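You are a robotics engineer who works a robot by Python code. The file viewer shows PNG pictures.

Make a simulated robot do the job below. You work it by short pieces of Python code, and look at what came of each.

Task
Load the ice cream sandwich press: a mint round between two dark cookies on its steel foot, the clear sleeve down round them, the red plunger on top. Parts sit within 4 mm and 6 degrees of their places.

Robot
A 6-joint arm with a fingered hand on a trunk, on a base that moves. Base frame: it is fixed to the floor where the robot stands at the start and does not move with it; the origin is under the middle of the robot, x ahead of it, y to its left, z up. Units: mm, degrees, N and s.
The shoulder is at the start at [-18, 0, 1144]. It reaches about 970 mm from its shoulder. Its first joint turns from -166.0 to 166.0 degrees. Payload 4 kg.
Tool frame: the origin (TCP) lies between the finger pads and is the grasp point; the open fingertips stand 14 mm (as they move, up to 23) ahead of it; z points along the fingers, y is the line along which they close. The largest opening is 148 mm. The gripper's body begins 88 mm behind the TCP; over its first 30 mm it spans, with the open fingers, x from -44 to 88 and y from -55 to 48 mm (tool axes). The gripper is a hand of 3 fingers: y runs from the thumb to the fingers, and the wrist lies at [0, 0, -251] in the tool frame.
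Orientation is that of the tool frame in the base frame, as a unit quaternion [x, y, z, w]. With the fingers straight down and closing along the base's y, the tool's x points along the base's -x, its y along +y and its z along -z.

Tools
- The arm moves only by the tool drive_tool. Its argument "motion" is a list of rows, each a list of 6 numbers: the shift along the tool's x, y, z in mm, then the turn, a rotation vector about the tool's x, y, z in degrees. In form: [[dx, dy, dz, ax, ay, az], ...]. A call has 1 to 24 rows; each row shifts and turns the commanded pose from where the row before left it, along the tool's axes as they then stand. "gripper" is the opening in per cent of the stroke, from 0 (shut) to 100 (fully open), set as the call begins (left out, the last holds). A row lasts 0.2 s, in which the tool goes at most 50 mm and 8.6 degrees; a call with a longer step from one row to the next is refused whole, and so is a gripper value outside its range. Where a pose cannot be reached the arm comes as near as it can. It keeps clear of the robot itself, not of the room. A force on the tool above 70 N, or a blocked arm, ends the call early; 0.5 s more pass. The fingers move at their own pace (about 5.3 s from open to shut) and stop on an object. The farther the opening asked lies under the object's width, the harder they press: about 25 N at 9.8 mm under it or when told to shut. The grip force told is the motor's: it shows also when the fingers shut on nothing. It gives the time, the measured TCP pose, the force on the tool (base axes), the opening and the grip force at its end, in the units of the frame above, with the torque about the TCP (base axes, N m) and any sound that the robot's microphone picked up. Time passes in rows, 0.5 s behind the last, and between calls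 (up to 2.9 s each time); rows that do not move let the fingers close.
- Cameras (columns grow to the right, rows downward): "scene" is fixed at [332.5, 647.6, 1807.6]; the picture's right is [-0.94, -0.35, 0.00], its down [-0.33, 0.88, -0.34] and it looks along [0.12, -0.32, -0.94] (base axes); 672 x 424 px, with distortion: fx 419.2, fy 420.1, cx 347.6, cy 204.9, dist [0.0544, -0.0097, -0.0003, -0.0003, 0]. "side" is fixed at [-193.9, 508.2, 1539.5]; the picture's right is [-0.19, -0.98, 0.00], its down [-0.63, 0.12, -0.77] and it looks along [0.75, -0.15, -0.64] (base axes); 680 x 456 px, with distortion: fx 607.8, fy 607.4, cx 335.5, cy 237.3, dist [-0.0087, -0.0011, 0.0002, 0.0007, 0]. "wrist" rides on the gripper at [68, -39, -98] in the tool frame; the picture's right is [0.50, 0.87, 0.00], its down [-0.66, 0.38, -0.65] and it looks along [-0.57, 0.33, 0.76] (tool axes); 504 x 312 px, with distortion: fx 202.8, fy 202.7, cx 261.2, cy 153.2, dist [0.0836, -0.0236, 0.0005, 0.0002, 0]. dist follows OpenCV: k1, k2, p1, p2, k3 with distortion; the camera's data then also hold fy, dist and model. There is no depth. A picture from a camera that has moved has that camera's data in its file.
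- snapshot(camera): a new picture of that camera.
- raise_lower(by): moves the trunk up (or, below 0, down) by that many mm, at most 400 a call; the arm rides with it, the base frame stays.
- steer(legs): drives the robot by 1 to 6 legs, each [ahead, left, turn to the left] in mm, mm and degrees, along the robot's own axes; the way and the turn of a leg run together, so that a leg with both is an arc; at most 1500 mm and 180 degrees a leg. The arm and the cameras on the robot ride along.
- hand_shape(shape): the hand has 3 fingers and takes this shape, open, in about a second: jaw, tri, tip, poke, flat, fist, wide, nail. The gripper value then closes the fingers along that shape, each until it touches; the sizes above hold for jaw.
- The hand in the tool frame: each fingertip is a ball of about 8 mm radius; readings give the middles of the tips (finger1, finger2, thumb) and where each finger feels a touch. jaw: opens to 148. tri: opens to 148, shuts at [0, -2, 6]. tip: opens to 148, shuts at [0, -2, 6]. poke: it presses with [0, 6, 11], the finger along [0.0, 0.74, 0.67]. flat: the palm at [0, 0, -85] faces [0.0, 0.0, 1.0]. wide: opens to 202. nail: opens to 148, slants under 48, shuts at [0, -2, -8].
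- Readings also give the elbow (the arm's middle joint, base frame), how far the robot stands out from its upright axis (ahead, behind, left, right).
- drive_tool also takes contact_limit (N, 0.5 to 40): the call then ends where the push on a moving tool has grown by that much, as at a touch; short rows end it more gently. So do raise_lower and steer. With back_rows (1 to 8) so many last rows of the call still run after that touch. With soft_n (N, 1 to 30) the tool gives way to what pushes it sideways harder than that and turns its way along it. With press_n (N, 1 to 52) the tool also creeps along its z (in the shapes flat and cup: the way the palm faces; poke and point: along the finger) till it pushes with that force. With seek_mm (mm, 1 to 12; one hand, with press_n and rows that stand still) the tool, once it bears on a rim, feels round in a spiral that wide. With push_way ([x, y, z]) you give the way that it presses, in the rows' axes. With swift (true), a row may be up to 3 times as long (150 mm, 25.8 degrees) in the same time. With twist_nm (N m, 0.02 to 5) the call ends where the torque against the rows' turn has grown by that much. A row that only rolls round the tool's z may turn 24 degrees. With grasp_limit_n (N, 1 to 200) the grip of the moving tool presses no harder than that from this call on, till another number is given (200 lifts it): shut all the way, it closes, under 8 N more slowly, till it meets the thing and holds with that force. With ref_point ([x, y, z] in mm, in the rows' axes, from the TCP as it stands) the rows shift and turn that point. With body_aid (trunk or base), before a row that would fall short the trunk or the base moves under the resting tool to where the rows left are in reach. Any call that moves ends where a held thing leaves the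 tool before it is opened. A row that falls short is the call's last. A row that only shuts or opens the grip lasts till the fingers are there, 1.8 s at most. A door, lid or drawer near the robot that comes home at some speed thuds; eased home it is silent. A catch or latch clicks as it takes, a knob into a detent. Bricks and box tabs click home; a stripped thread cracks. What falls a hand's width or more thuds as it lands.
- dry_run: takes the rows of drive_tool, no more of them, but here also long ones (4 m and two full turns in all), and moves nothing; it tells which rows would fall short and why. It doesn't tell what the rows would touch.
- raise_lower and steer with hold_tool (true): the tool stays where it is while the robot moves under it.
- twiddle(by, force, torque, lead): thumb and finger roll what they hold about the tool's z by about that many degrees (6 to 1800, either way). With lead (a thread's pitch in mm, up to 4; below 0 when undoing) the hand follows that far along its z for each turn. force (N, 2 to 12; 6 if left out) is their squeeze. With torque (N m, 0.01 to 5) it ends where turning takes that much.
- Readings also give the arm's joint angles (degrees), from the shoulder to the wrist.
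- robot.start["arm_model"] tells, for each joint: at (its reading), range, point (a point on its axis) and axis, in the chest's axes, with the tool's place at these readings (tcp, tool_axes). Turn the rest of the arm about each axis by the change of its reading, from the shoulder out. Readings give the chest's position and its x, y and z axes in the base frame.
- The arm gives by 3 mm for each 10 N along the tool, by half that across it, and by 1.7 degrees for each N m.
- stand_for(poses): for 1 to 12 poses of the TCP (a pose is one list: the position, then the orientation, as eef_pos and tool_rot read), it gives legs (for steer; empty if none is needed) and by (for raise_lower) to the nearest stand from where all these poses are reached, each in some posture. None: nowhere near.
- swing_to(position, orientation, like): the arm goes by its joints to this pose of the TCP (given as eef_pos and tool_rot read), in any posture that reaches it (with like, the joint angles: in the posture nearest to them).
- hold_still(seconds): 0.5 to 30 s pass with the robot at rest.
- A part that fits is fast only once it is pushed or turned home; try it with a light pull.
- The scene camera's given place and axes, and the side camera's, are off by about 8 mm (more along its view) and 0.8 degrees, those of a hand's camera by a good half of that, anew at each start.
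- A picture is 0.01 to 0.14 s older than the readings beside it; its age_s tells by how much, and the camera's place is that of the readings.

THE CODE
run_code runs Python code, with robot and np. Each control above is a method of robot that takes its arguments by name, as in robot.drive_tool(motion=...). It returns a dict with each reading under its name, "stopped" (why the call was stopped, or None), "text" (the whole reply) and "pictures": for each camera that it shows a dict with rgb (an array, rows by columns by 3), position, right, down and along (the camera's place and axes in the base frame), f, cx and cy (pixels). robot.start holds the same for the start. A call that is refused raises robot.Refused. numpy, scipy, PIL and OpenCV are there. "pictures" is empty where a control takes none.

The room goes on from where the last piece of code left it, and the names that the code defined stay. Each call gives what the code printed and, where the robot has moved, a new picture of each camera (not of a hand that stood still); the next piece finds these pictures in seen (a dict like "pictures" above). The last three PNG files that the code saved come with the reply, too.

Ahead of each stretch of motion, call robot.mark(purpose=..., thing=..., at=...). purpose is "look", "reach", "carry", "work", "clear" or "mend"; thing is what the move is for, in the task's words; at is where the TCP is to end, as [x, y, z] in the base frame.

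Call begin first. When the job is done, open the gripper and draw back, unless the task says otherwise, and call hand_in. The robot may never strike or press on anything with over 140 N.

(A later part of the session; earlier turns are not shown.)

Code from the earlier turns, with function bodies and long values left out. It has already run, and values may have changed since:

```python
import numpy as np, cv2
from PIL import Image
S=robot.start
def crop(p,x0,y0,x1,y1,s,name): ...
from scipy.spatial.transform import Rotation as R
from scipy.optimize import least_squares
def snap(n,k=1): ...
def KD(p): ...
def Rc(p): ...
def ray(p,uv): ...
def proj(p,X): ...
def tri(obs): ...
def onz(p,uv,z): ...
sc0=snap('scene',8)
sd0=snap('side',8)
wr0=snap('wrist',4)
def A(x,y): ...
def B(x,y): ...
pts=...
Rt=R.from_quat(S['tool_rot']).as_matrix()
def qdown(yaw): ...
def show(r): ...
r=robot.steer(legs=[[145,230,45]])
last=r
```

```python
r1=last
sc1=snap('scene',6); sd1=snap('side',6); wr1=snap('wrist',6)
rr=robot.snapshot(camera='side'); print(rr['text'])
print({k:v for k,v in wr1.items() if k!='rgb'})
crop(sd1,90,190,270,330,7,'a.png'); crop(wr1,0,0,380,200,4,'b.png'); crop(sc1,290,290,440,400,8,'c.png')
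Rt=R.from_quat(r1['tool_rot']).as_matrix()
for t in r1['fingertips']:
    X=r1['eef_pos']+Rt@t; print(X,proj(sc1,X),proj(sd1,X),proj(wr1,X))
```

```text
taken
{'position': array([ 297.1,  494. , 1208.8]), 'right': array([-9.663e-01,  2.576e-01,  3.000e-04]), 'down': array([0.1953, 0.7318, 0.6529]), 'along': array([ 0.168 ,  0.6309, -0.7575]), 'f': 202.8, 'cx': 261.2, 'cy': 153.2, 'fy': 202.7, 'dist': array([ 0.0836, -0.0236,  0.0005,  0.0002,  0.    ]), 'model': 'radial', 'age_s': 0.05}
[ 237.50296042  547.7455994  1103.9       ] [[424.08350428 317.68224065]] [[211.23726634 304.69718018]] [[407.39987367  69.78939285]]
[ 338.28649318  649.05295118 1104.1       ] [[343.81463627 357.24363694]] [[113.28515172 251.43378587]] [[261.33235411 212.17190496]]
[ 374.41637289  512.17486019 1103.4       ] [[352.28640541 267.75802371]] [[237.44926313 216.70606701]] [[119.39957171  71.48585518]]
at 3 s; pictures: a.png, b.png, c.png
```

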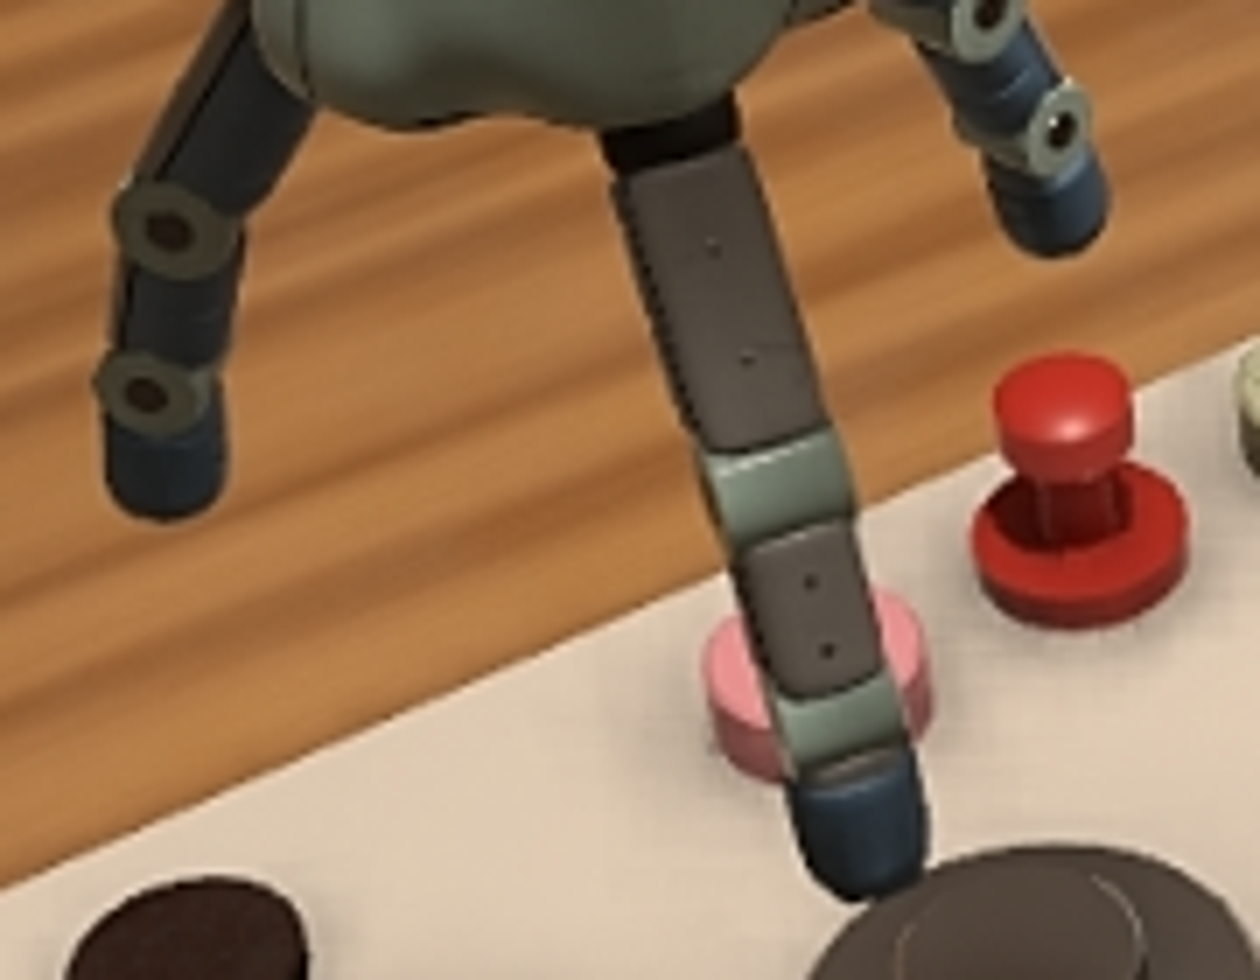

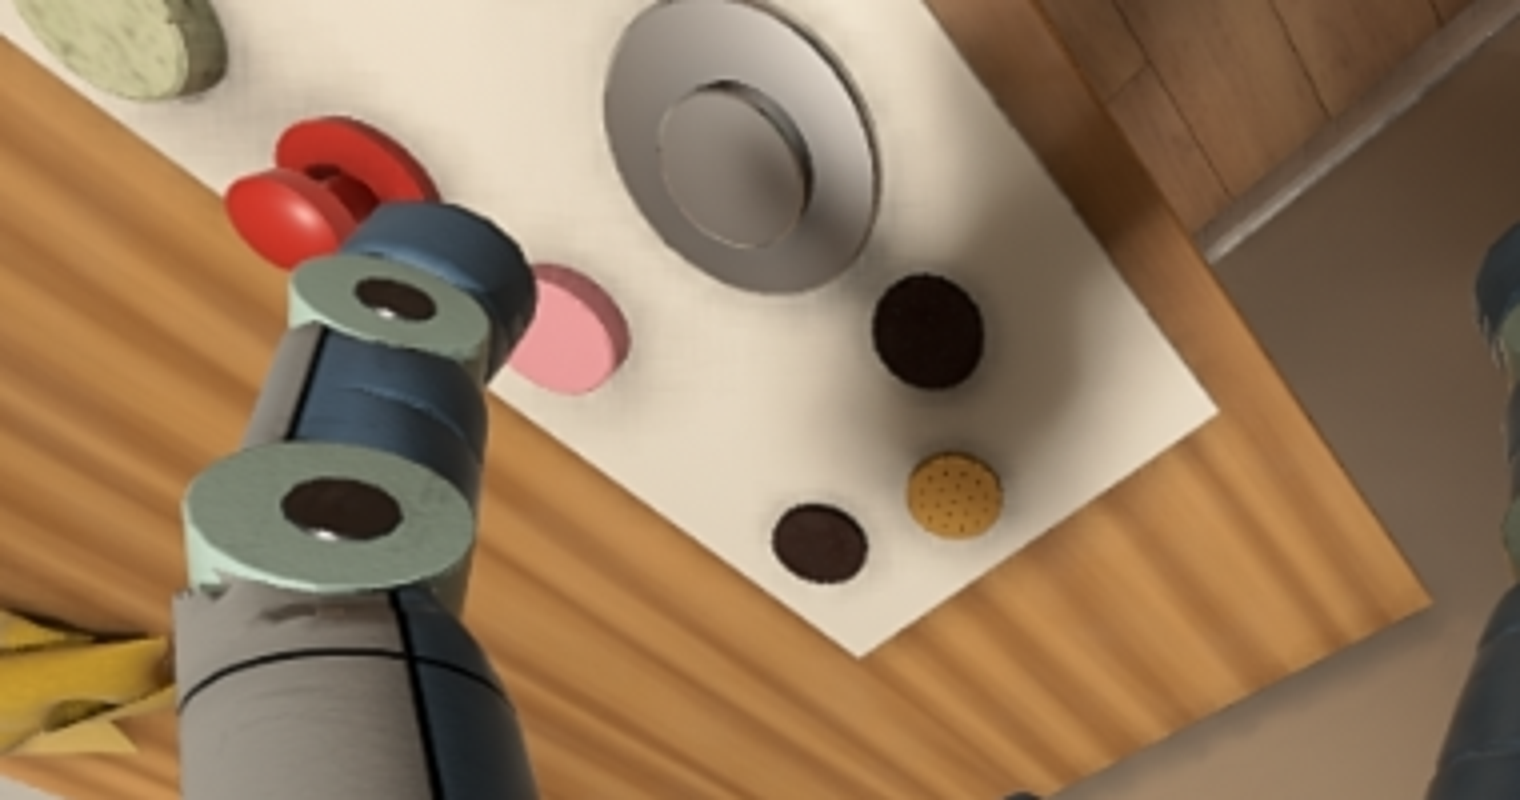

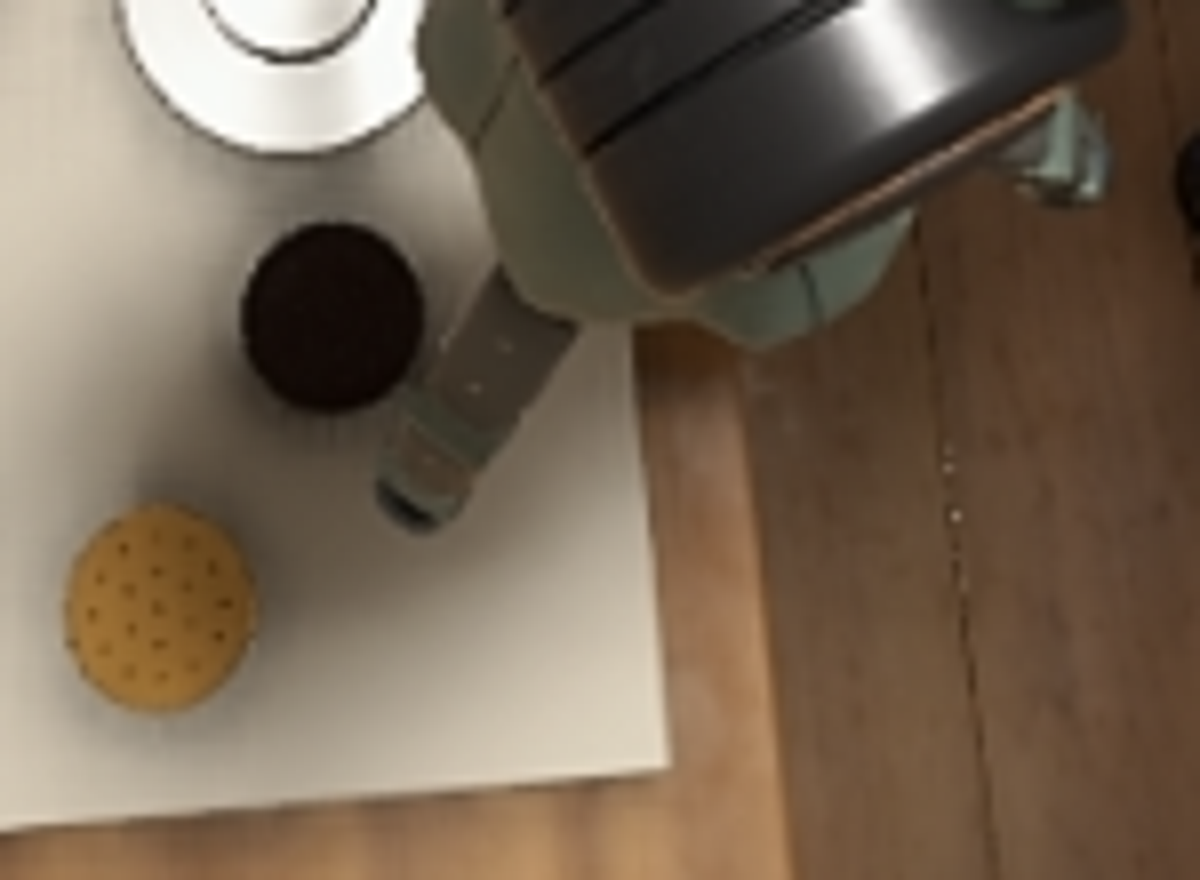

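```python
def C(x0,y0,s): return lambda x,y:(x0+(x+.5)/s-.5,y0+(y+.5)/s-.5)
V={'sc0':('scene',sc0),'sd0':('side',sd0),'wr0':('wrist',wr0),'sc1':('scene',sc1),'sd1':('side',sd1),'wr1':('wrist',wr1)}
c3=C(0,0,3); c2=C(0,0,2); c4=C(0,0,4)
PO={ # name: [(view,uv)]
'c1':[('sc0',A(70,101)),('sd0',B(1063,39)),('wr0',c3(1002,607))],
'c2':[('sc0',A(607,62)),('sd0',c2(767,626)),('wr0',c3(1118,386))],
'c3':[('sc0',A(66,1063)),('sd0',c2(117,665)),('wr0',c3(1434,638)),('wr1',c4(859,658))],
'c4':[('sc0',A(694,1003)),('wr1',c4(1219,410))],
'yel':[('sc0',A(374,904)),('sd0',B(199,738)),('wr1',c4(954,499))],
'foot':[('sc0',A(456,502)),('sd0',B(779,533)),('wr1',c4(732,168))],
't1':[('sc0',c3(592,102)),('sd0',c2(874,209)),('wr0',c3(526,707))],
't2':[('sc0',c3(1007,78)),('sd0',c2(1145,355)),('wr0',c3(418,406))],
't3':[('sc0',c3(1040,456)),('sd0',c2(856,508)),('wr0',c3(1003,448))],
't4':[('sc0',c3(580,487)),('sd0',c2(599,314)),('wr0',c3(892,718))],
}
def tipsW(r):
    Rt=R.from_quat(r['tool_rot']).as_matrix(); return np.array(r['eef_pos'])+np.array(r['fingertips'])@Rt.T
T0=tipsW(S);T1=tipsW(r1)
a9=C(360,0,9); b7=C(540,60,7); b71=C(90,190,7)
KO=[('sc0',T0[0],a9(776,514)),('sc0',T0[1],a9(162,335)),('sd0',T0[0],b7(523,918)),('sd0',T0[1],b7(128,515)),('sd0',T0[2],b7(912,632)),
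('sd1',T1[0],b71(864,840)),('sd1',T1[1],b71(165,465)),('sd1',T1[2],b71(1052,203)),('sc1',T1[1],C(290,290,8)(421,490))]
def corr(p,d):
    q=dict(p); M=Rc(p); q['position']=np.array(p['position'])+M.T@d[:3]
    M2=R.from_rotvec(np.radians(d[3:])).as_matrix()@M; q['right'],q['down'],q['along']=M2; return q
def fproj(p,X):
    Y=(np.atleast_2d(X)-p['position'])@np.array([p['right'],p['down'],p['along']]).T
    x=Y[:,0]/Y[:,2];y=Y[:,1]/Y[:,2];r2=x*x+y*y;k1,k2,p1,p2,k3=p['dist'];g=1+k1*r2+k2*r2*r2
    return np.c_[p['f']*(x*g+2*p1*x*y+p2*(r2+2*x*x))+p['cx'],p['fy']*(y*g+p1*(r2+2*y*y)+2*p2*x*y)+p['cy']]
P={'scene':np.zeros(6),'side':np.zeros(6),'wrist':np.zeros(6),'zb':np.array([828.])}
for k,o in PO.items(): P['p_'+k]=tri([(V[v][1],uv) for v,uv in o])[0]
def cams(P):
    out={}
    for v,(c,p) in V.items():
        q=corr(p,P[c])
        if 'v_'+v in P: q=corr(q,P['v_'+v])
        out[v]=q
    return out
P['v_wr0']=np.zeros(6);P['v_wr1']=np.zeros(6)
def base_res(P,cs):
    r=[P['scene']/[5,5,9,.5,.5,.5],P['side']/[5,5,9,.5,.5,.5],P['wrist']/[3,3,5,.3,.3,.3]]
    for k in P:
        if k.startswith('v_'): r.append(P[k]/[.6,.6,.6,.08,.08,.08])
    for k,o in PO.items():
        for v,uv in o: r.append((fproj(cs[v],P['p_'+k])[0]-uv)/.4)
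    for v,X,uv in KO: r.append((fproj(cs[v],X)[0]-uv)/1.2)
    r.append(np.array([P['p_c%d'%i][2]-P['zb'][0] for i in (1,2,3,4)])/.2)
    r.append(np.array([P['p_t%d'%i][2]-P['p_t1'][2] for i in (2,3,4)])/.3)
    return r
def solve(P,fn,keys=None,**kw):
    keys=list(keys or P); sz=np.cumsum([0]+[len(P[k]) for k in keys])
    def un(x):
        Q=dict(P); Q.update({k:x[sz[i]:sz[i+1]] for i,k in enumerate(keys)}); return Q
    s=least_squares(lambda x:np.concatenate(fn(un(x))),np.concatenate([P[k] for k in keys]),**kw)
    sd=np.sqrt(np.diag(np.linalg.pinv(s.jac.T@s.jac)))
    return un(s.x),{k:sd[sz[i]:sz[i+1]] for i,k in enumerate(keys)},s
np.set_printoptions(suppress=True,precision=2,linewidth=160)
P,SD,s=solve(P,lambda Q:base_res(Q,cams(Q)))
print(s.cost,len(s.fun))
for k in P: print(k,P[k],SD[k])
cs=cams(P)
for v,X,uv in KO: print(v,fproj(cs[v],X)[0]-uv)
for k,o in PO.items(): print(k,[(v,(fproj(cs[v],P['p_'+k])[0]-uv).round(1)) for v,uv in o])
for k,(a,b) in pts.items():
    X,e=tri([(cs['sc0'],a),(cs['sd0'],b)]); print(k,X.round(1),np.round(e,1))
```

```text
29.0830610466706 115
scene [ 0.89 -0.09  3.33  0.93 -0.07 -0.13] [3.09 2.83 1.84 0.17 0.22 0.12]
side [-3.03  2.45  7.81 -0.45  0.   -0.28] [2.09 1.71 1.52 0.13 0.15 0.08]
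wrist [ 4.07  2.76 -2.19 -0.3  -0.1  -0.02] [1.63 1.43 1.49 0.15 0.14 0.12]
zb [843.79] [2.04]
p_c1 [670.92 419.98 843.83] [2.48 1.19 2.04]
p_c2 [434.85 311.31 843.7 ] [1.7  0.93 2.03]
p_c3 [493.78 801.99 843.82] [2.23 1.57 2.05]
p_c4 [257.77 692.84 843.82] [1.66 1.28 2.05]
p_yel [396.63 702.33 855.53] [1.91 1.22 2.27]
p_foot [422.31 537.39 875.63] [1.87 0.88 2.24]
p_t1 [967.18  52.26 903.71] [3.45 2.12 1.86]
p_t2 [640.66 -99.01 903.67] [2.16 1.93 1.87]
p_t3 [487.83 230.29 903.85] [1.7  1.04 1.85]
p_t4 [813.48 382.53 903.6 ] [2.85 1.37 1.88]
v_wr0 [ 0.22  0.36 -0.01  0.03  0.01 -0.03] [0.58 0.56 0.58 0.07 0.07 0.08]
v_wr1 [-0.05 -0.25 -0.02 -0.05 -0.02  0.03] [0.57 0.56 0.58 0.07 0.08 0.08]
sc0 [ 0.66 -0.21]
sc0 [ 0.87 -0.67]
sd0 [-0.41  0.25]
sd0 [ 0.41 -0.27]
sd0 [-1.98  0.47]
sd1 [-0.01 -1.04]
sd1 [ 0.38 -0.78]
sd1 [-0.9   1.06]
sc1 [ 0.9  -0.55]
c1 [('sc0', array([-0.4,  0.1])), ('sd0', array([0.2, 0.5])), ('wr0', array([-0.1,  0.2]))]
c2 [('sc0', array([-0.5,  0.1])), ('sd0', array([ 0.7, -0.3])), ('wr0', array([0.8, 0.3]))]
c3 [('sc0', array([ 0.3, -0.1])), ('sd0', array([-0.5, -0.2])), ('wr0', array([-0.4, -0.2])), ('wr1', array([ 0.1, -0.4]))]
c4 [('sc0', array([-0.4,  0.3])), ('wr1', array([ 0.1, -0.5]))]
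yel [('sc0', array([-0.,  0.])), ('sd0', array([0.2, 0.1])), ('wr1', array([-0. ,  0.3]))]
foot [('sc0', array([ 0.2, -0. ])), ('sd0', array([0.1, 0.1])), ('wr1', array([-0.2,  0.2]))]
t1 [('sc0', array([0. , 0.2])), ('sd0', array([-0. , -0.3])), ('wr0', array([-0. , -0.3]))]
t2 [('sc0', array([0.1, 0.2])), ('sd0', array([ 0.1, -0.1])), ('wr0', array([-0. ,  0.2]))]
t3 [('sc0', array([ 0.2, -0.7])), ('sd0', array([-0.7,  0.5])), ('wr0', array([-0.3, -0.3]))]
t4 [('sc0', array([0.1, 0.3])), ('sd0', array([ 0.3, -0.3])), ('wr0', array([0.2, 0.4]))]
mint [603.9 448.4 866. ] [0.2 0.2]
pink [531.1 576.9 867.3] [0.1 0.1]
foot [422.8 537.6 875.4] [0.1 0.1]
ck1 [379.7 618.7 854.4] [0. 0.]
ck2 [476.7 713.2 853.5] [0. 0.]
yel [396.3 702.3 853.7] [0.1 0.1]
sleeve [448.2 438.9 921.9] [0.5 0.5]
plg [571.3 514.5 899.5] [0.1 0.1]
c1 [669.2 420.3 846.5] [0.2 0.2]
c2 [433.6 312.  843.6] [1.2 1.2]
c3 [494.9 801.5 842. ] [1.3 1.3]
at 3 s; pictures: none, as the robot has not moved
```

```python
from scipy.ndimage import map_coordinates, gaussian_filter1d
TH=np.linspace(0,2*np.pi,120,endpoint=False)
def circ(x,y,z,r): return np.c_[x+r*np.cos(TH),y+r*np.sin(TH),np.full(len(TH),z)]
def shape(P,n):
    zb=P['zb'][0]
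    if n in('ck1','ck2','yelc'): r,h=P['d_ck']; x,y=P['o_'+n]; return np.r_[circ(x,y,zb,r),circ(x,y,zb+h,r)]
    if n in('mint','pink'): r,h=P['d_ic']; x,y=P['o_'+n]; return np.r_[circ(x,y,zb,r),circ(x,y,zb+h,r)]
    if n in('mintT','pinkT'): r,h=P['d_ic']; x,y=P['o_'+n[:-1]]; return circ(x,y,zb+h,r)
    if n=='yelcT': r,h=P['d_ck']; x,y=P['o_yelc']; return circ(x,y,zb+h,r)
    if n=='base': r,h=P['d_ft'][:2]; x,y=P['o_foot']; return np.r_[circ(x,y,zb,r),circ(x,y,zb+h,r)]
    if n=='baseT': r,h=P['d_ft'][:2]; x,y=P['o_foot']; return circ(x,y,zb+h,r)
    if n=='pedT': r,h=P['d_ft'][2:]; x,y=P['o_foot']; return circ(x,y,zb+h,r)
    if n=='pedB': r=P['d_ft'][2];h=P['d_ft'][1]; x,y=P['o_foot']; return circ(x,y,zb+h,r)
    if n=='slv': r,h=P['d_sl']; x,y=P['o_slv']; return np.r_[circ(x,y,zb,r),circ(x,y,zb+h,r)]
    if n=='plg': r,h=P['d_pl']; x,y=P['o_plg']; return np.r_[circ(x,y,zb,r),circ(x,y,zb+h,r)]
    return EXTRA[n](P)
EXTRA={}
def edges(q,X,w=3,n=48,ang=None,minc=12):
    uv=fproj(q,X); img=(q['rgb']/255.)**2.2*255 if False else q['rgb'].astype(float); out=[]
    H,W=img.shape[:2]
    for a in np.linspace(0,360,n,endpoint=False):
        if ang is not None and not any(((a-l)%360)<=((h-l)%360) for l,h in ang): continue
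        nn=np.array([np.cos(np.radians(a)),np.sin(np.radians(a))]); p0=uv[np.argmax(uv@nn)]
        if not(w+2<p0[0]<W-w-3 and w+2<p0[1]<H-w-3): continue
        t=np.arange(-w-1.5,w+1.51,.1); tg=np.array([-nn[1],nn[0]])
        prof=np.mean([np.stack([map_coordinates(img[...,c],[p0[1]+t*nn[1]+s*tg[1],p0[0]+t*nn[0]+s*tg[0]],order=1) for c in range(3)],1) for s in(-.7,0,.7)],0)
        g=np.linalg.norm(gaussian_filter1d(prof,6,axis=0,order=1),axis=1)*10; g[np.abs(t)>w]=0
        i=np.argmax(g)
        if g[i]>minc and abs(t[i])<w-.15: out.append(np.r_[p0+t[i]*nn,nn])
    return np.array(out).reshape(-1,4)
def eres(q,X,E): return (fproj(q,X)@E[:,2:].T).max(0)-(E[:,:2]*E[:,2:]).sum(1)
P.update(d_ck=np.array([26,10.]),d_ic=np.array([26,22.]),d_ft=np.array([52,10,26,31.]),d_sl=np.array([31,78.]),d_pl=np.array([26,10.]),
 o_ck1=np.array([379.7,618.7]),o_ck2=np.array([476.7,713.2]),o_yelc=np.array([396.3,702.3]),o_mint=np.array([603.9,448.4]),o_pink=np.array([531.1,576.9]),o_foot=np.array([422.6,537.5]),o_slv=np.array([448.2,438.9]),o_plg=np.array([571.3,514.5]))
ES=[(v,n,None) for v in('sc0','sd0') for n in('ck1','ck2','yelc','mint','pink','pinkT','baseT','pedT','slv')]+[('sd0','mintT',None),('sd0','plg',[(310,220)]),('sc0','plg',[(290,150)]),('sd0','pedB',[(20,160)])]+[('wr1',n,None) for n in('ck1','ck2','yelc','base')]+[('wr1','pink',[(260,120)]),('wr0','ck1',None),('wr0','ck2',None)]
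EO={}
def find(ES,w):
    cs=cams(P)
    for v,n,ang in ES: EO[(v,n)]=edges(cs[v],shape(P,n),w=w,ang=ang)
def full(Q):
    cs=cams(Q); r=base_res(Q,cs); sh={}
    for (v,n),E in EO.items():
        if n not in sh: sh[n]=shape(Q,n)
        if len(E): r.append(eres(cs[v],sh[n],E)/.5)
    return r
for w in(2.5,1.6):
    find(ES,w); P,SD,s=solve(P,full,loss='soft_l1',max_nfev=15)
for k in P:
    if not k.startswith('p_'): print(k,P[k],SD[k])
def overlay(v,names,box,s,fn,q=None):
    q=q or cams(P)[v]; x0,y0,x1,y1=box
    im=cv2.resize(q['rgb'][y0:y1,x0:x1],None,fx=s,fy=s,interpolation=cv2.INTER_CUBIC)
    for n in names:
        X=shape(P,n) if isinstance(n,str) else n
        for u in fproj(q,X)[::2]: cv2.circle(im,tuple(int(round(z)) for z in((u-[x0,y0]+.5)*s-.5)),1,(0,255,0),-1)
        if isinstance(n,str):
            for e in EO.get((v,n),[]): cv2.circle(im,tuple(int(round(z)) for z in((e[:2]-[x0,y0]+.5)*s-.5)),1,(255,0,255),-1)
    Image.fromarray(im).save(fn)
ALL=['ck1','ck2','yelc','mint','pink','base','pedT','pedB','slv','plg']
overlay('sd0',ALL,(90,225,330,395),6,'a.png'); overlay('sc0',ALL,(245,200,360,390),7,'b.png'); overlay('wr1',ALL,(0,0,280,160),5,'c.png')
```

```text
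scene [ 0.25  1.75  4.36  0.82 -0.14 -0.19] [2.93 2.38 1.74 0.15 0.2  0.13]
side [-4.96  3.24  8.18 -0.52 -0.14 -0.31] [1.78 1.42 1.59 0.1  0.13 0.08]
wrist [ 3.83  1.04 -4.67 -0.09 -0.18 -0.02] [1.9  1.31 1.39 0.13 0.12 0.12]
zb [849.05] [2.23]
v_wr0 [ 0.11  0.37  0.03 -0.01 -0.02  0.03] [0.6  0.69 0.57 0.07 0.08 0.08]
v_wr1 [-0.01 -0.31 -0.08 -0.    0.01 -0.04] [0.58 0.65 0.57 0.07 0.07 0.08]
d_ck [24.73  6.4 ] [0.11 0.28]
d_ic [24.8  19.13] [0.11 0.28]
d_ft [49.09 10.42 25.26 28.51] [0.2  0.45 0.19 0.53]
d_sl [29.59 74.92] [0.23 0.75]
d_pl [25.06 10.62] [0.24 1.12]
o_ck1 [379.79 618.58] [2.  0.9]
o_ck2 [476.53 712.55] [2.36 1.19]
o_yelc [396.53 701.92] [2.14 1.12]
o_mint [603.88 448.22] [2.51 0.98]
o_pink [531.53 576.42] [2.38 0.94]
o_foot [421.46 537.18] [2.03 0.78]
o_slv [447.64 438.85] [1.97 0.75]
o_plg [571.86 514.04] [2.48 0.95]
at 3 s; pictures: a.png, b.png, c.png
```

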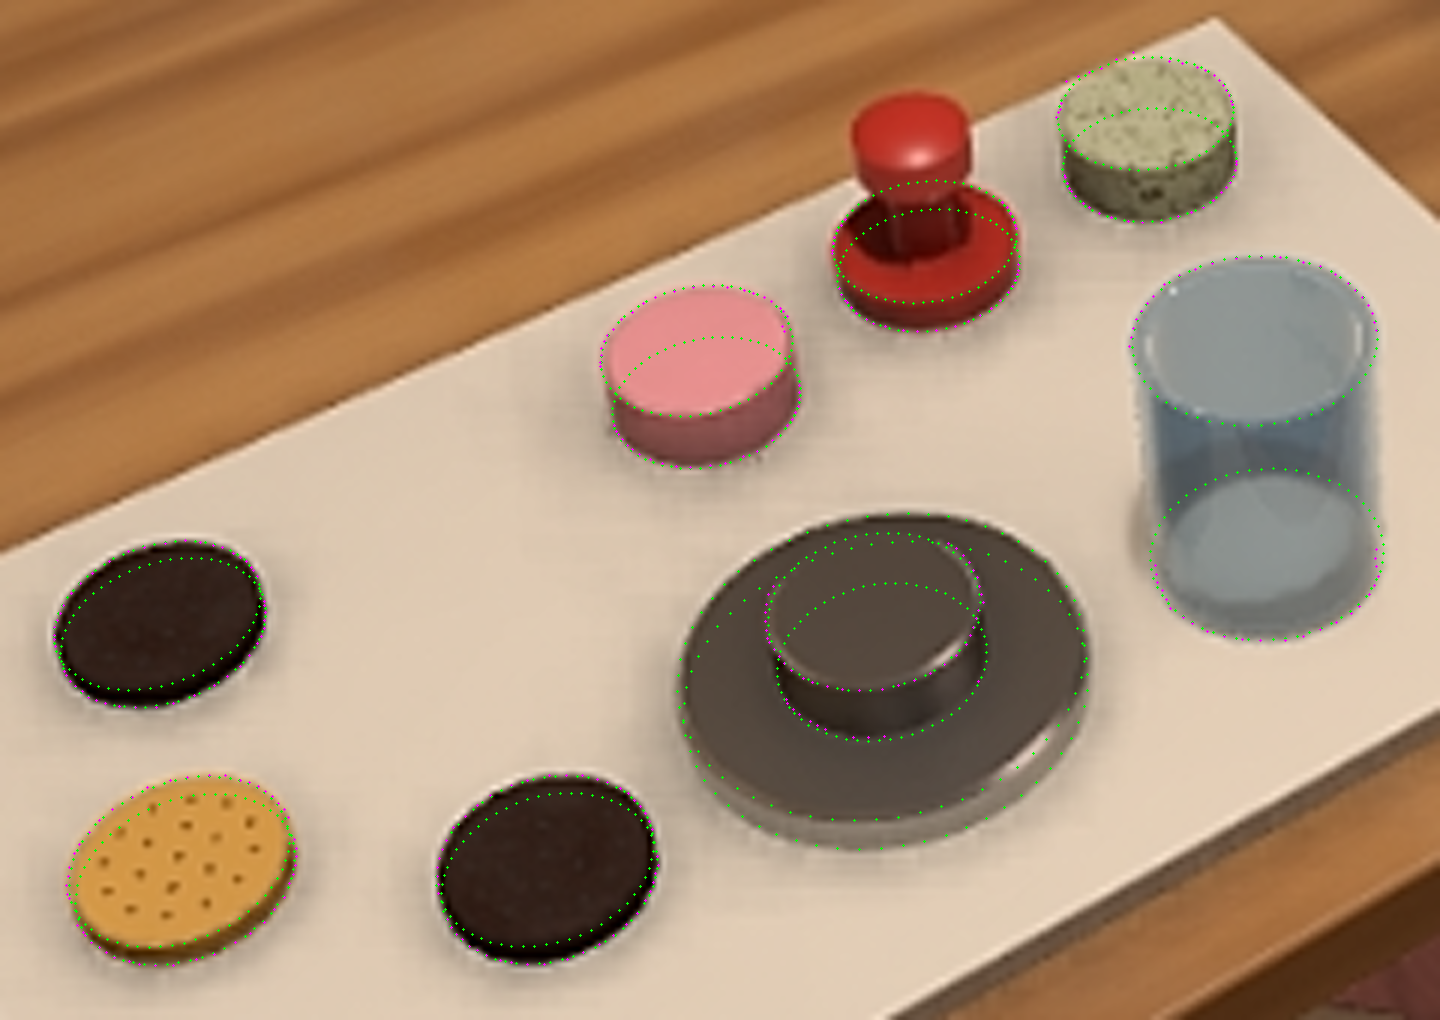

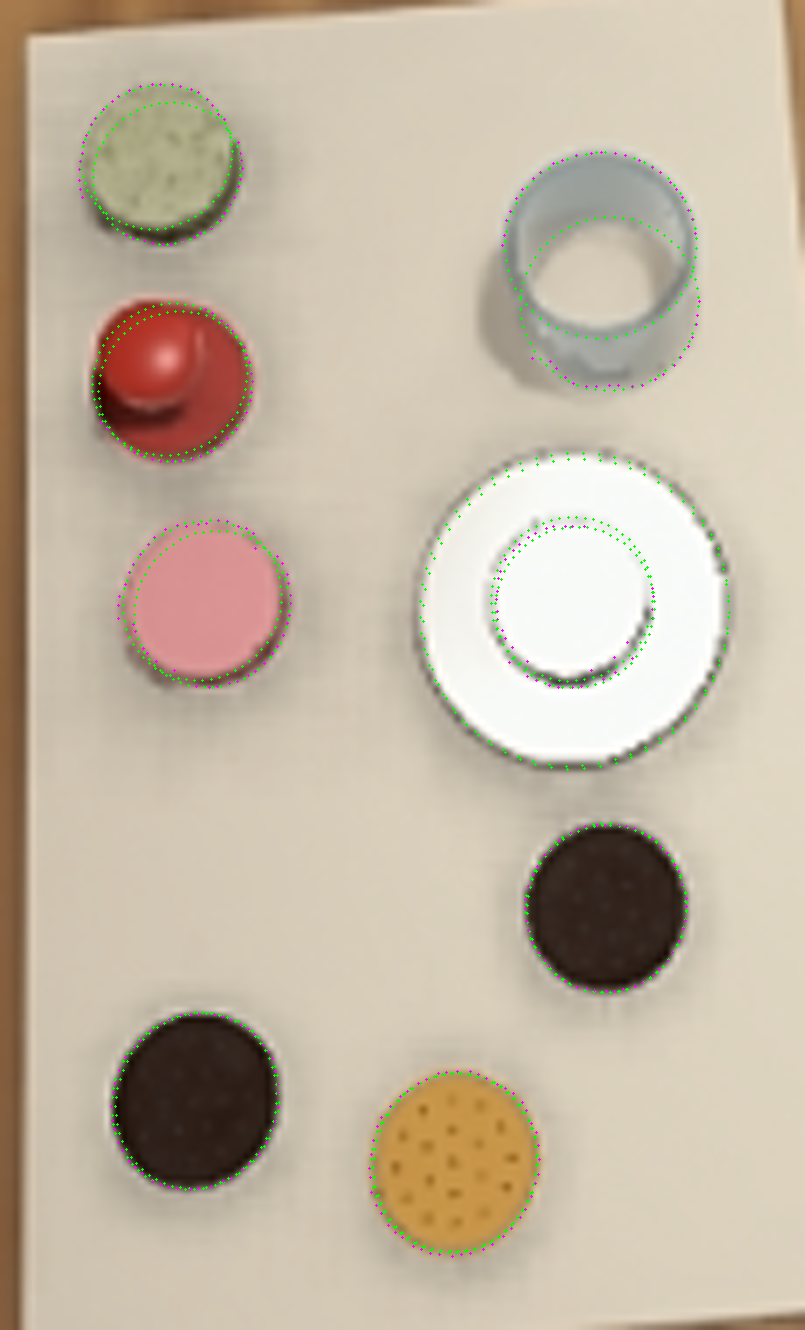

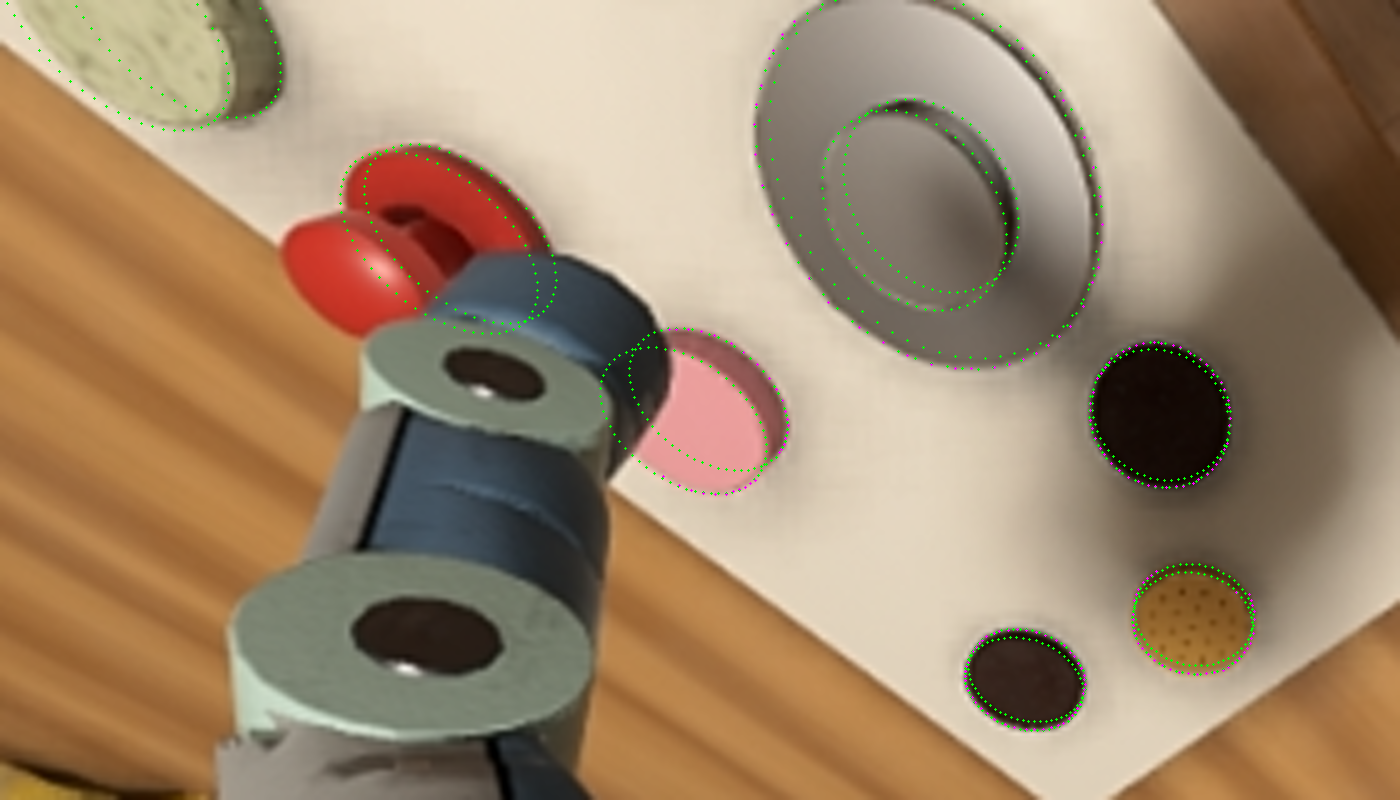

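```python
def Rd(yaw): return R.from_quat(qdown(yaw))
CMD={'p':np.array(last['eef_pos'],float),'R':Rd(45.0)}
LOG=[]
def rows_for(poses):
    p,Rr=CMD['p'],CMD['R']; rows=[]
    for q,Rq in poses:
        rows.append([float(x) for x in np.r_[Rr.inv().apply(q-p),np.degrees((Rr.inv()*Rq).as_rotvec())]]); p,Rr=q,Rq
    return rows
def path(goal,Rg=None,ctrl=(),n=None,step=42,rs=(0,1)):
    """Bezier path with eased ends"""
    from math import comb
    Rg=CMD['R'] if Rg is None else Rg
    cp=np.array([CMD['p'],*ctrl,goal],float); m=len(cp)-1; u=np.linspace(0,1,400)[:,None]
    cur=sum(comb(m,i)*u**i*(1-u)**(m-i)*cp[i] for i in range(m+1))
    L=np.r_[0,np.cumsum(np.linalg.norm(np.diff(cur,axis=0),axis=1))]+np.linspace(0,1e-6,400)
    rv=(CMD['R'].inv()*Rg).as_rotvec()
    for k in range(n or 2,25):
        t=np.arange(1,k+1)/k; e=.3*t+.7*(1-np.cos(np.pi*t))/2
        ps=[(np.array([np.interp(x*L[-1],L,cur[:,j]) for j in range(3)]),CMD['R']*R.from_rotvec(rv*np.clip((x-rs[0])/(rs[1]-rs[0]),0,1))) for x in e]
        rw=np.array(rows_for(ps))
        if np.linalg.norm(rw[:,:3],axis=1).max()<=step and np.linalg.norm(rw[:,3:],axis=1).max()<=8.3: return ps
    raise ValueError('too long')
def drive(ps,still=0,**kw):
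    global last
    rows=rows_for(ps)+[[0]*6]*still
    r=robot.drive_tool(motion=rows,**kw); last=r
    if ps: CMD['p'],CMD['R']=ps[-1][0].copy(),ps[-1][1]
    print(r['text']); print('stopped:',r['stopped'],'cmd',CMD['p'],'meas-cmd',np.array(r['eef_pos'])-CMD['p'],'rot err',np.degrees((R.from_quat(r['tool_rot'])*CMD['R'].inv()).as_rotvec()))
    LOG.append((CMD['p'].copy(),CMD['R'],r))
    return r
goal=[380,618.5,915]
ps=path(goal,Rd(88),ctrl=[[380,618.5,1020]],n=13,rs=(0,.9))
print(robot.dry_run(motion=rows_for(ps))['text'])
for g,y in(([476.5,712.5,872],88),([604,448,875],26),([421.5,537,1040],88),([448,439,930],88)):
    print(g,robot.dry_run(motion=rows_for([(np.array(g,float),Rd(y))]))['text'])
robot.mark(purpose="reach",thing="dark cookie",at=goal)
r2=drive(ps,gripper=44)
```

```text
every row is in reach
fingertips at the last pose, as now bent (base frame): [[338.0, 550.0, 909.0], [342.0, 692.0, 909.0], [463.0, 617.0, 909.0]]
[476.5, 712.5, 872] every row is in reach
fingertips at the last pose, as now bent (base frame): [[434.0, 644.0, 867.0], [439.0, 786.0, 867.0], [559.0, 711.0, 867.0]]
[604, 448, 875] every row is in reach
fingertips at the last pose, as now bent (base frame): [[524.0, 455.0, 870.0], [651.0, 518.0, 870.0], [641.0, 376.0, 870.0]]
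[421.5, 537, 1040] every row is in reach
fingertips at the last pose, as now bent (base frame): [[379.0, 469.0, 1035.0], [384.0, 611.0, 1035.0], [505.0, 536.0, 1035.0]]
[448, 439, 930] every row is in reach
fingertips at the last pose, as now bent (base frame): [[406.0, 371.0, 925.0], [411.0, 513.0, 925.0], [531.0, 438.0, 925.0]]
t: 5.7
eef_pos: [381.9, 621.7, 916.6]
tool_rot: [-0.697, 0.717, -0.002, 0.0]
wrist_force: [-0.7, 0.5, 0.3]
torque: [0.02, 0.02, 0.01]
grip_width: 64.8
finger_force: 0.0
shape: jaw
fingertips: [[35.3, 19.9, 6.2], [-35.3, 20.2, 6.5], [-1.0, -41.2, 6.4]]
joint angles: [-1.3, 32.2, 0.0, 102.8, -0.6, 38.6, -131.4]
elbow: [211.0, 441.3, 1413.9]
joints allow a turn about the tool's z of: [300.0, -40.0]
trunk travel left (down, up): [-292.0, 25.0]
robot x, y, heading: [48.7, 264.1, 44.9]
stands out: [550.0, 263.0, 398.0, 260.0]
chest position: [9.4, 232.3, 1148.8]
chest axes: [[0.701, 0.7045, -0.1112], [-0.7089, 0.7053, 0.0], [0.0784, 0.0788, 0.9938]]
stopped: None cmd [380.  618.5 915. ] meas-cmd [1.9 3.2 1.6] rot err [-0.16 -0.16  0.38]
at 6 s; pictures: scene, wrist, side
```

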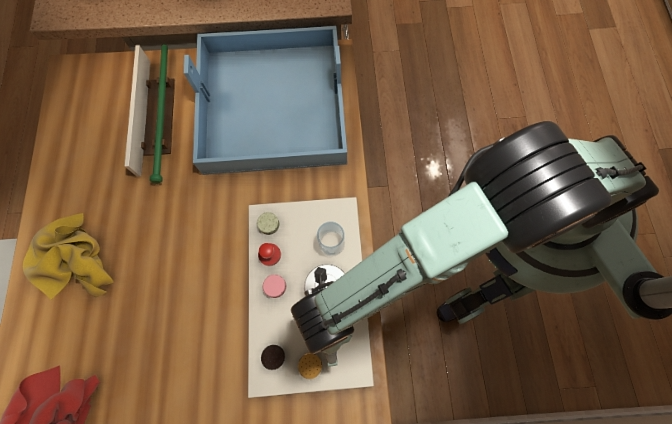

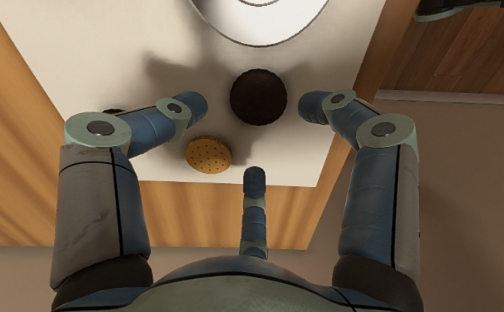

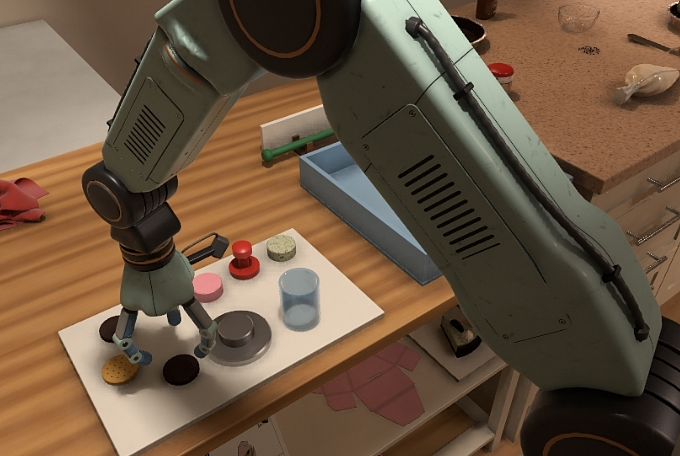

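```python
sc2=snap('scene',4); sd2=snap('side',6); wr2=snap('wrist',6)
def camtool(p,r):
    Rt=R.from_quat(r['tool_rot']); return Rt.inv().apply(p['position']-np.array(r['eef_pos'])),(Rc(p)@Rt.as_matrix())
np.set_printoptions(precision=4)
for p,r in((S['pictures']['wrist'],S),(wr0,S),(wr1,r1),(r2['pictures'].get('wrist',wr2),r2),(seen['wrist'],r2),(wr2,r2)):
    a,b=camtool(p,r); print(p['position'],a,b.ravel())
np.set_printoptions(precision=2)
print(robot.snapshot(camera='wrist').keys())
crop(wr2,100,0,420,220,5,'a.png'); crop(sd2,90,270,280,400,7,'b.png')
```

```text
[ 341.3  -21.4 1207.6] [ 68.9167 -41.8328 -97.4167] [ 0.5     0.866  -0.0009 -0.6553  0.3777 -0.6542 -0.5661  0.3277  0.7564]
[ 341.3  -21.4 1207.6] [ 68.9167 -41.8328 -97.4167] [ 0.5     0.866  -0.0009 -0.6553  0.3777 -0.6542 -0.5661  0.3277  0.7564]
[ 297.1  494.  1208.8] [ 67.9019 -39.8474 -99.1   ] [ 0.5007  0.8656 -0.0003 -0.6558  0.3791 -0.6529 -0.5651  0.3271  0.7575]
[ 418.9  551.3 1014.6] [ 69.5982 -39.257  -97.6941] [ 0.4987  0.8668  0.0002 -0.6562  0.3777 -0.6533 -0.5664  0.3257  0.7571]
[ 418.9  551.3 1014.6] [ 69.5982 -39.257  -97.6941] [ 0.4987  0.8668  0.0002 -0.6562  0.3777 -0.6533 -0.5664  0.3257  0.7571]
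[ 418.9  551.3 1014.6] [ 69.5982 -39.257  -97.6941] [ 0.4987  0.8668  0.0002 -0.6562  0.3777 -0.6533 -0.5664  0.3257  0.7571]
dict_keys(['stopped', 'text', 'taken', 'pictures'])
at 6 s; pictures: a.png, b.png
```

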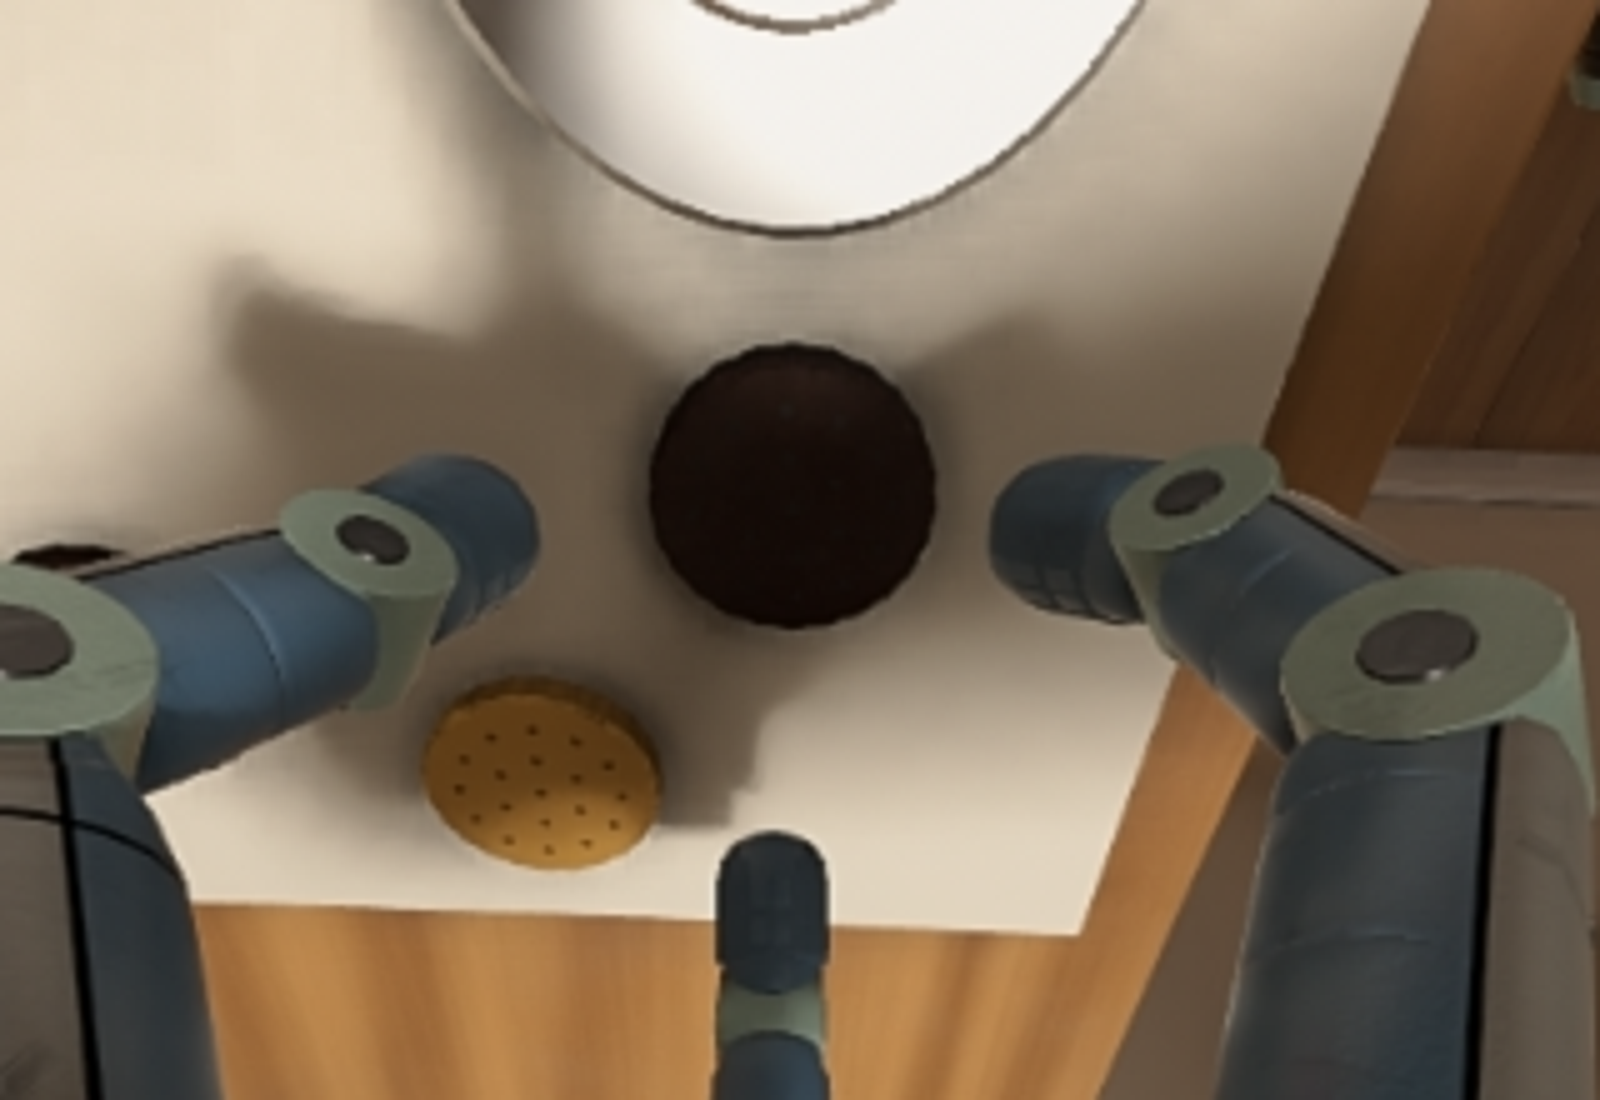

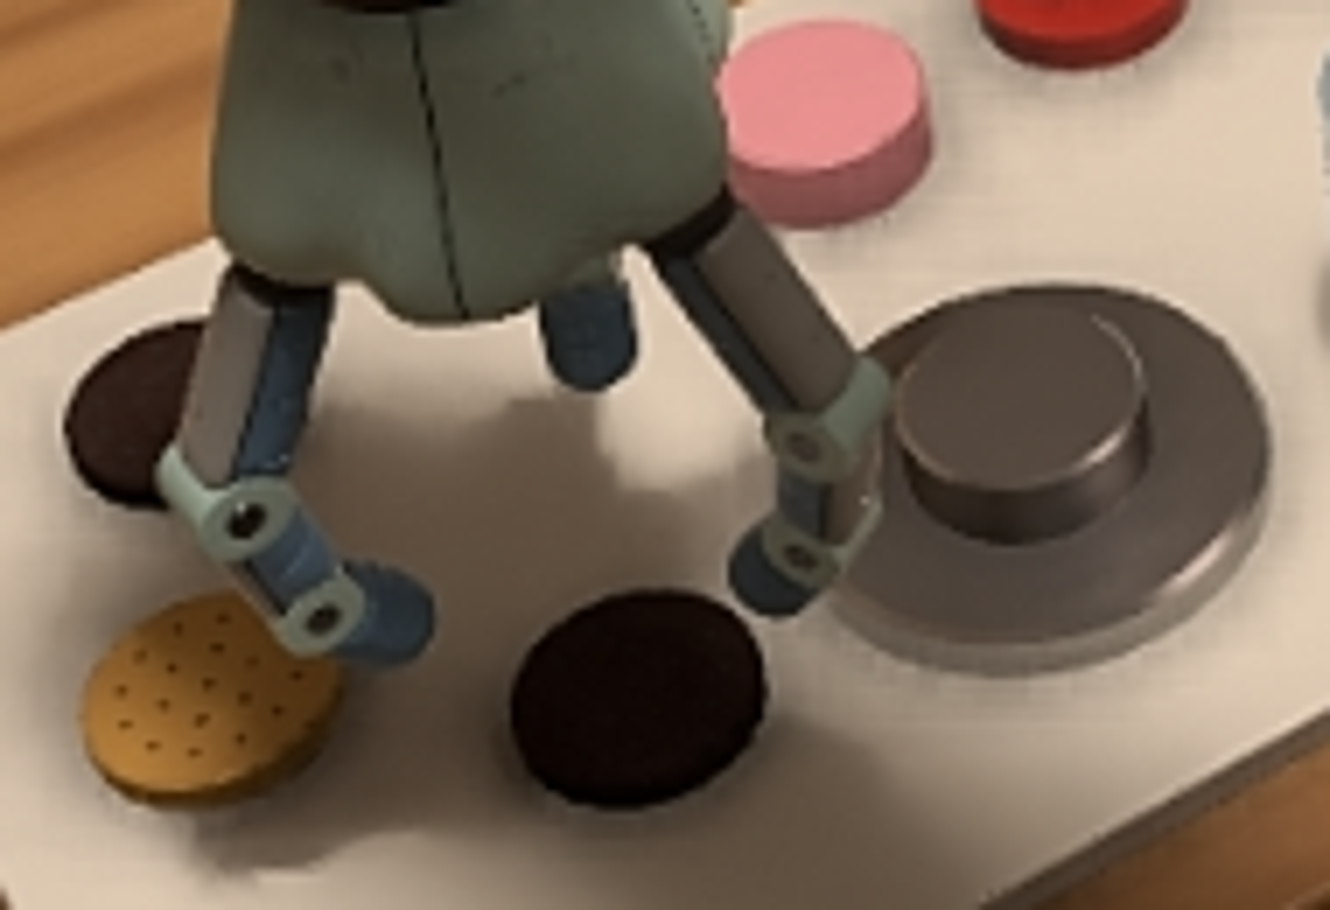

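```python
AM=S['arm_model']
def fk(j):
    p=np.array(AM['tcp'],float); M=np.array(AM['tool_axes'],float).T
    for i in range(6,-1,-1):
        ax=np.array(AM['axis'][i],float)
        if not ax.any(): continue
        Q=R.from_rotvec(ax/np.linalg.norm(ax)*np.radians(j[i]-AM['at'][i])).as_matrix(); c=np.array(AM['point'][i])
        p=c+Q@(p-c); M=Q@M
    return p,M
def fkw(r,cp=None,ca=None):
    p,M=fk(r['joint angles']); Cx=np.array(r['chest axes'] if ca is None else ca).T
    return (np.array(r['chest position']) if cp is None else cp)+Cx@p,Cx@M
cpm=np.mean([r1['chest position'],r2['chest position']],0); cam_=np.mean([r1['chest axes'],r2['chest axes']],0)
for r in(r1,r2):
    p,M=fkw(r,cpm,cam_); print(p,r['eef_pos'],(R.from_matrix(M)*Rd(0).inv()).as_euler('zyx',degrees=True))
V['sd2']=('side',sd2);V['wr2']=('wrist',wr2);P['v_wr2']=np.zeros(6)
w5=C(100,0,5); s7=C(90,270,7)
PO['c4'].append(('wr2',w5(1080,935))); PO['yel'].append(('wr2',w5(541,792)))
T2=tipsW(r2)
KO+=[('sd2',T2[0],s7(775,568)),('sd2',T2[1],s7(388,617)),('sd2',T2[2],s7(589,345))]
def base_res(P,cs):
    r=[P['scene']/[5,5,9,.5,.5,.5],P['side']/[5,5,9,.5,.5,.5],P['wrist']/[3,3,5,.3,.3,.3]]
    for k in P:
        if k.startswith('v_'): r.append(P[k]/[1,1,1,.1,.1,.1])
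    for k,o in PO.items():
        for v,uv in o: r.append((fproj(cs[v],P['p_'+k])[0]-uv)/.4)
    for v,X,uv in KO: r.append((fproj(cs[v],X)[0]-uv)/1.2)
    r.append(np.array([P['p_c%d'%i][2]-P['zb'][0] for i in (1,2,3,4)])/1.)
    r.append(np.array([P['p_t%d'%i][2]-P['p_t1'][2] for i in (2,3,4)])/.3)
    return r
E2=[('wr2','ck1',None),('wr2','yelc',None),('wr2','baseT',[(30,150)])]
for w in(4,1.6):
    find(E2,w); P,SD,s=solve(P,full,loss='soft_l1',max_nfev=15)
def rep():
    for k in P:
        if not k.startswith('p_t'): print(k,P[k],SD[k])
rep()
cs=cams(P)
for v,X,uv in KO: print(v,fproj(cs[v],X)[0]-uv)
def ball(q,c,r=8):
    d=c-q['position'];d/=np.linalg.norm(d);a=np.cross(d,[0.1,0.2,1]);a/=np.linalg.norm(a);b=np.cross(d,a); return c+r*(np.outer(np.cos(TH),a)+np.outer(np.sin(TH),b))
overlay('wr2',['ck1','yelc','baseT','pedT']+[ball(cs['wr2'],t) for t in T2],(100,0,420,220),5,'a.png')
overlay('sd2',['ck1']+[ball(cs['sd2'],t) for t in T2],(90,270,280,400),7,'b.png')
```

```text
[ 318.9   571.11 1110.6 ] [316.9, 570.2, 1109.7] [45.12 -0.03  0.01]
[381.9  620.46 916.64] [381.9, 621.7, 916.6] [88.29 -0.17 -0.14]
scene [ 0.55  1.91  3.32  0.83 -0.07 -0.19] [3.   2.48 1.74 0.15 0.19 0.12]
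side [-4.85  3.65  7.89 -0.6  -0.08 -0.39] [1.84 1.37 1.49 0.1  0.13 0.08]
wrist [ 3.57  2.92 -4.96 -0.17 -0.22 -0.06] [1.6  1.42 1.18 0.13 0.13 0.12]
zb [850.24] [1.91]
p_c1 [668.61 420.5  849.09] [2.31 1.12 2.14]
p_c2 [434.13 312.09 845.55] [1.71 1.18 2.2 ]
p_c3 [491.44 800.39 849.75] [2.28 1.62 2.11]
p_c4 [258.61 692.35 849.59] [1.46 1.18 2.06]
p_yel [396.86 702.45 858.09] [1.63 1.12 1.99]
p_foot [422.82 537.63 877.04] [1.73 0.86 2.32]
v_wr0 [ 0.18  0.47 -0.04 -0.02 -0.05  0.03] [0.93 0.96 0.87 0.09 0.09 0.08]
v_wr1 [-0.4  -0.3  -0.17  0.04 -0.01 -0.01] [0.87 0.87 0.77 0.1  0.09 0.08]
d_ck [24.67  6.7 ] [0.1  0.25]
d_ic [24.81 19.05] [0.11 0.28]
d_ft [49.03  9.21 25.29 27.41] [0.19 0.42 0.19 0.5 ]
d_sl [29.65 74.47] [0.23 0.73]
d_pl [25.08 10.52] [0.23 1.12]
o_ck1 [380.13 619.6 ] [1.49 0.84]
o_ck2 [477.   713.44] [1.81 1.11]
o_yelc [396.91 702.72] [1.6  1.05]
o_mint [604.39 449.15] [1.99 0.87]
o_pink [532.1  577.34] [1.84 0.86]
o_foot [422.72 538.01] [1.53 0.72]
o_slv [448.1  439.74] [1.53 0.68]
o_plg [572.4  514.98] [1.95 0.85]
v_wr2 [ 0.5   0.09  0.07 -0.04  0.03 -0.03] [0.9  0.88 0.75 0.1  0.1  0.09]
sc0 [ 0.64 -0.5 ]
sc0 [ 0.85 -0.84]
sd0 [-0.16  0.3 ]
sd0 [0.38 0.06]
sd0 [-2.09  0.57]
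sd1 [ 0.96 -0.48]
sd1 [1.01 0.04]
sd1 [-0.32  1.71]
sc1 [ 1.29 -1.  ]
sd2 [-1.51 -1.54]
sd2 [-1.01 -0.81]
sd2 [-1.46  0.23]
at 6 s; pictures: a.png, b.png
```

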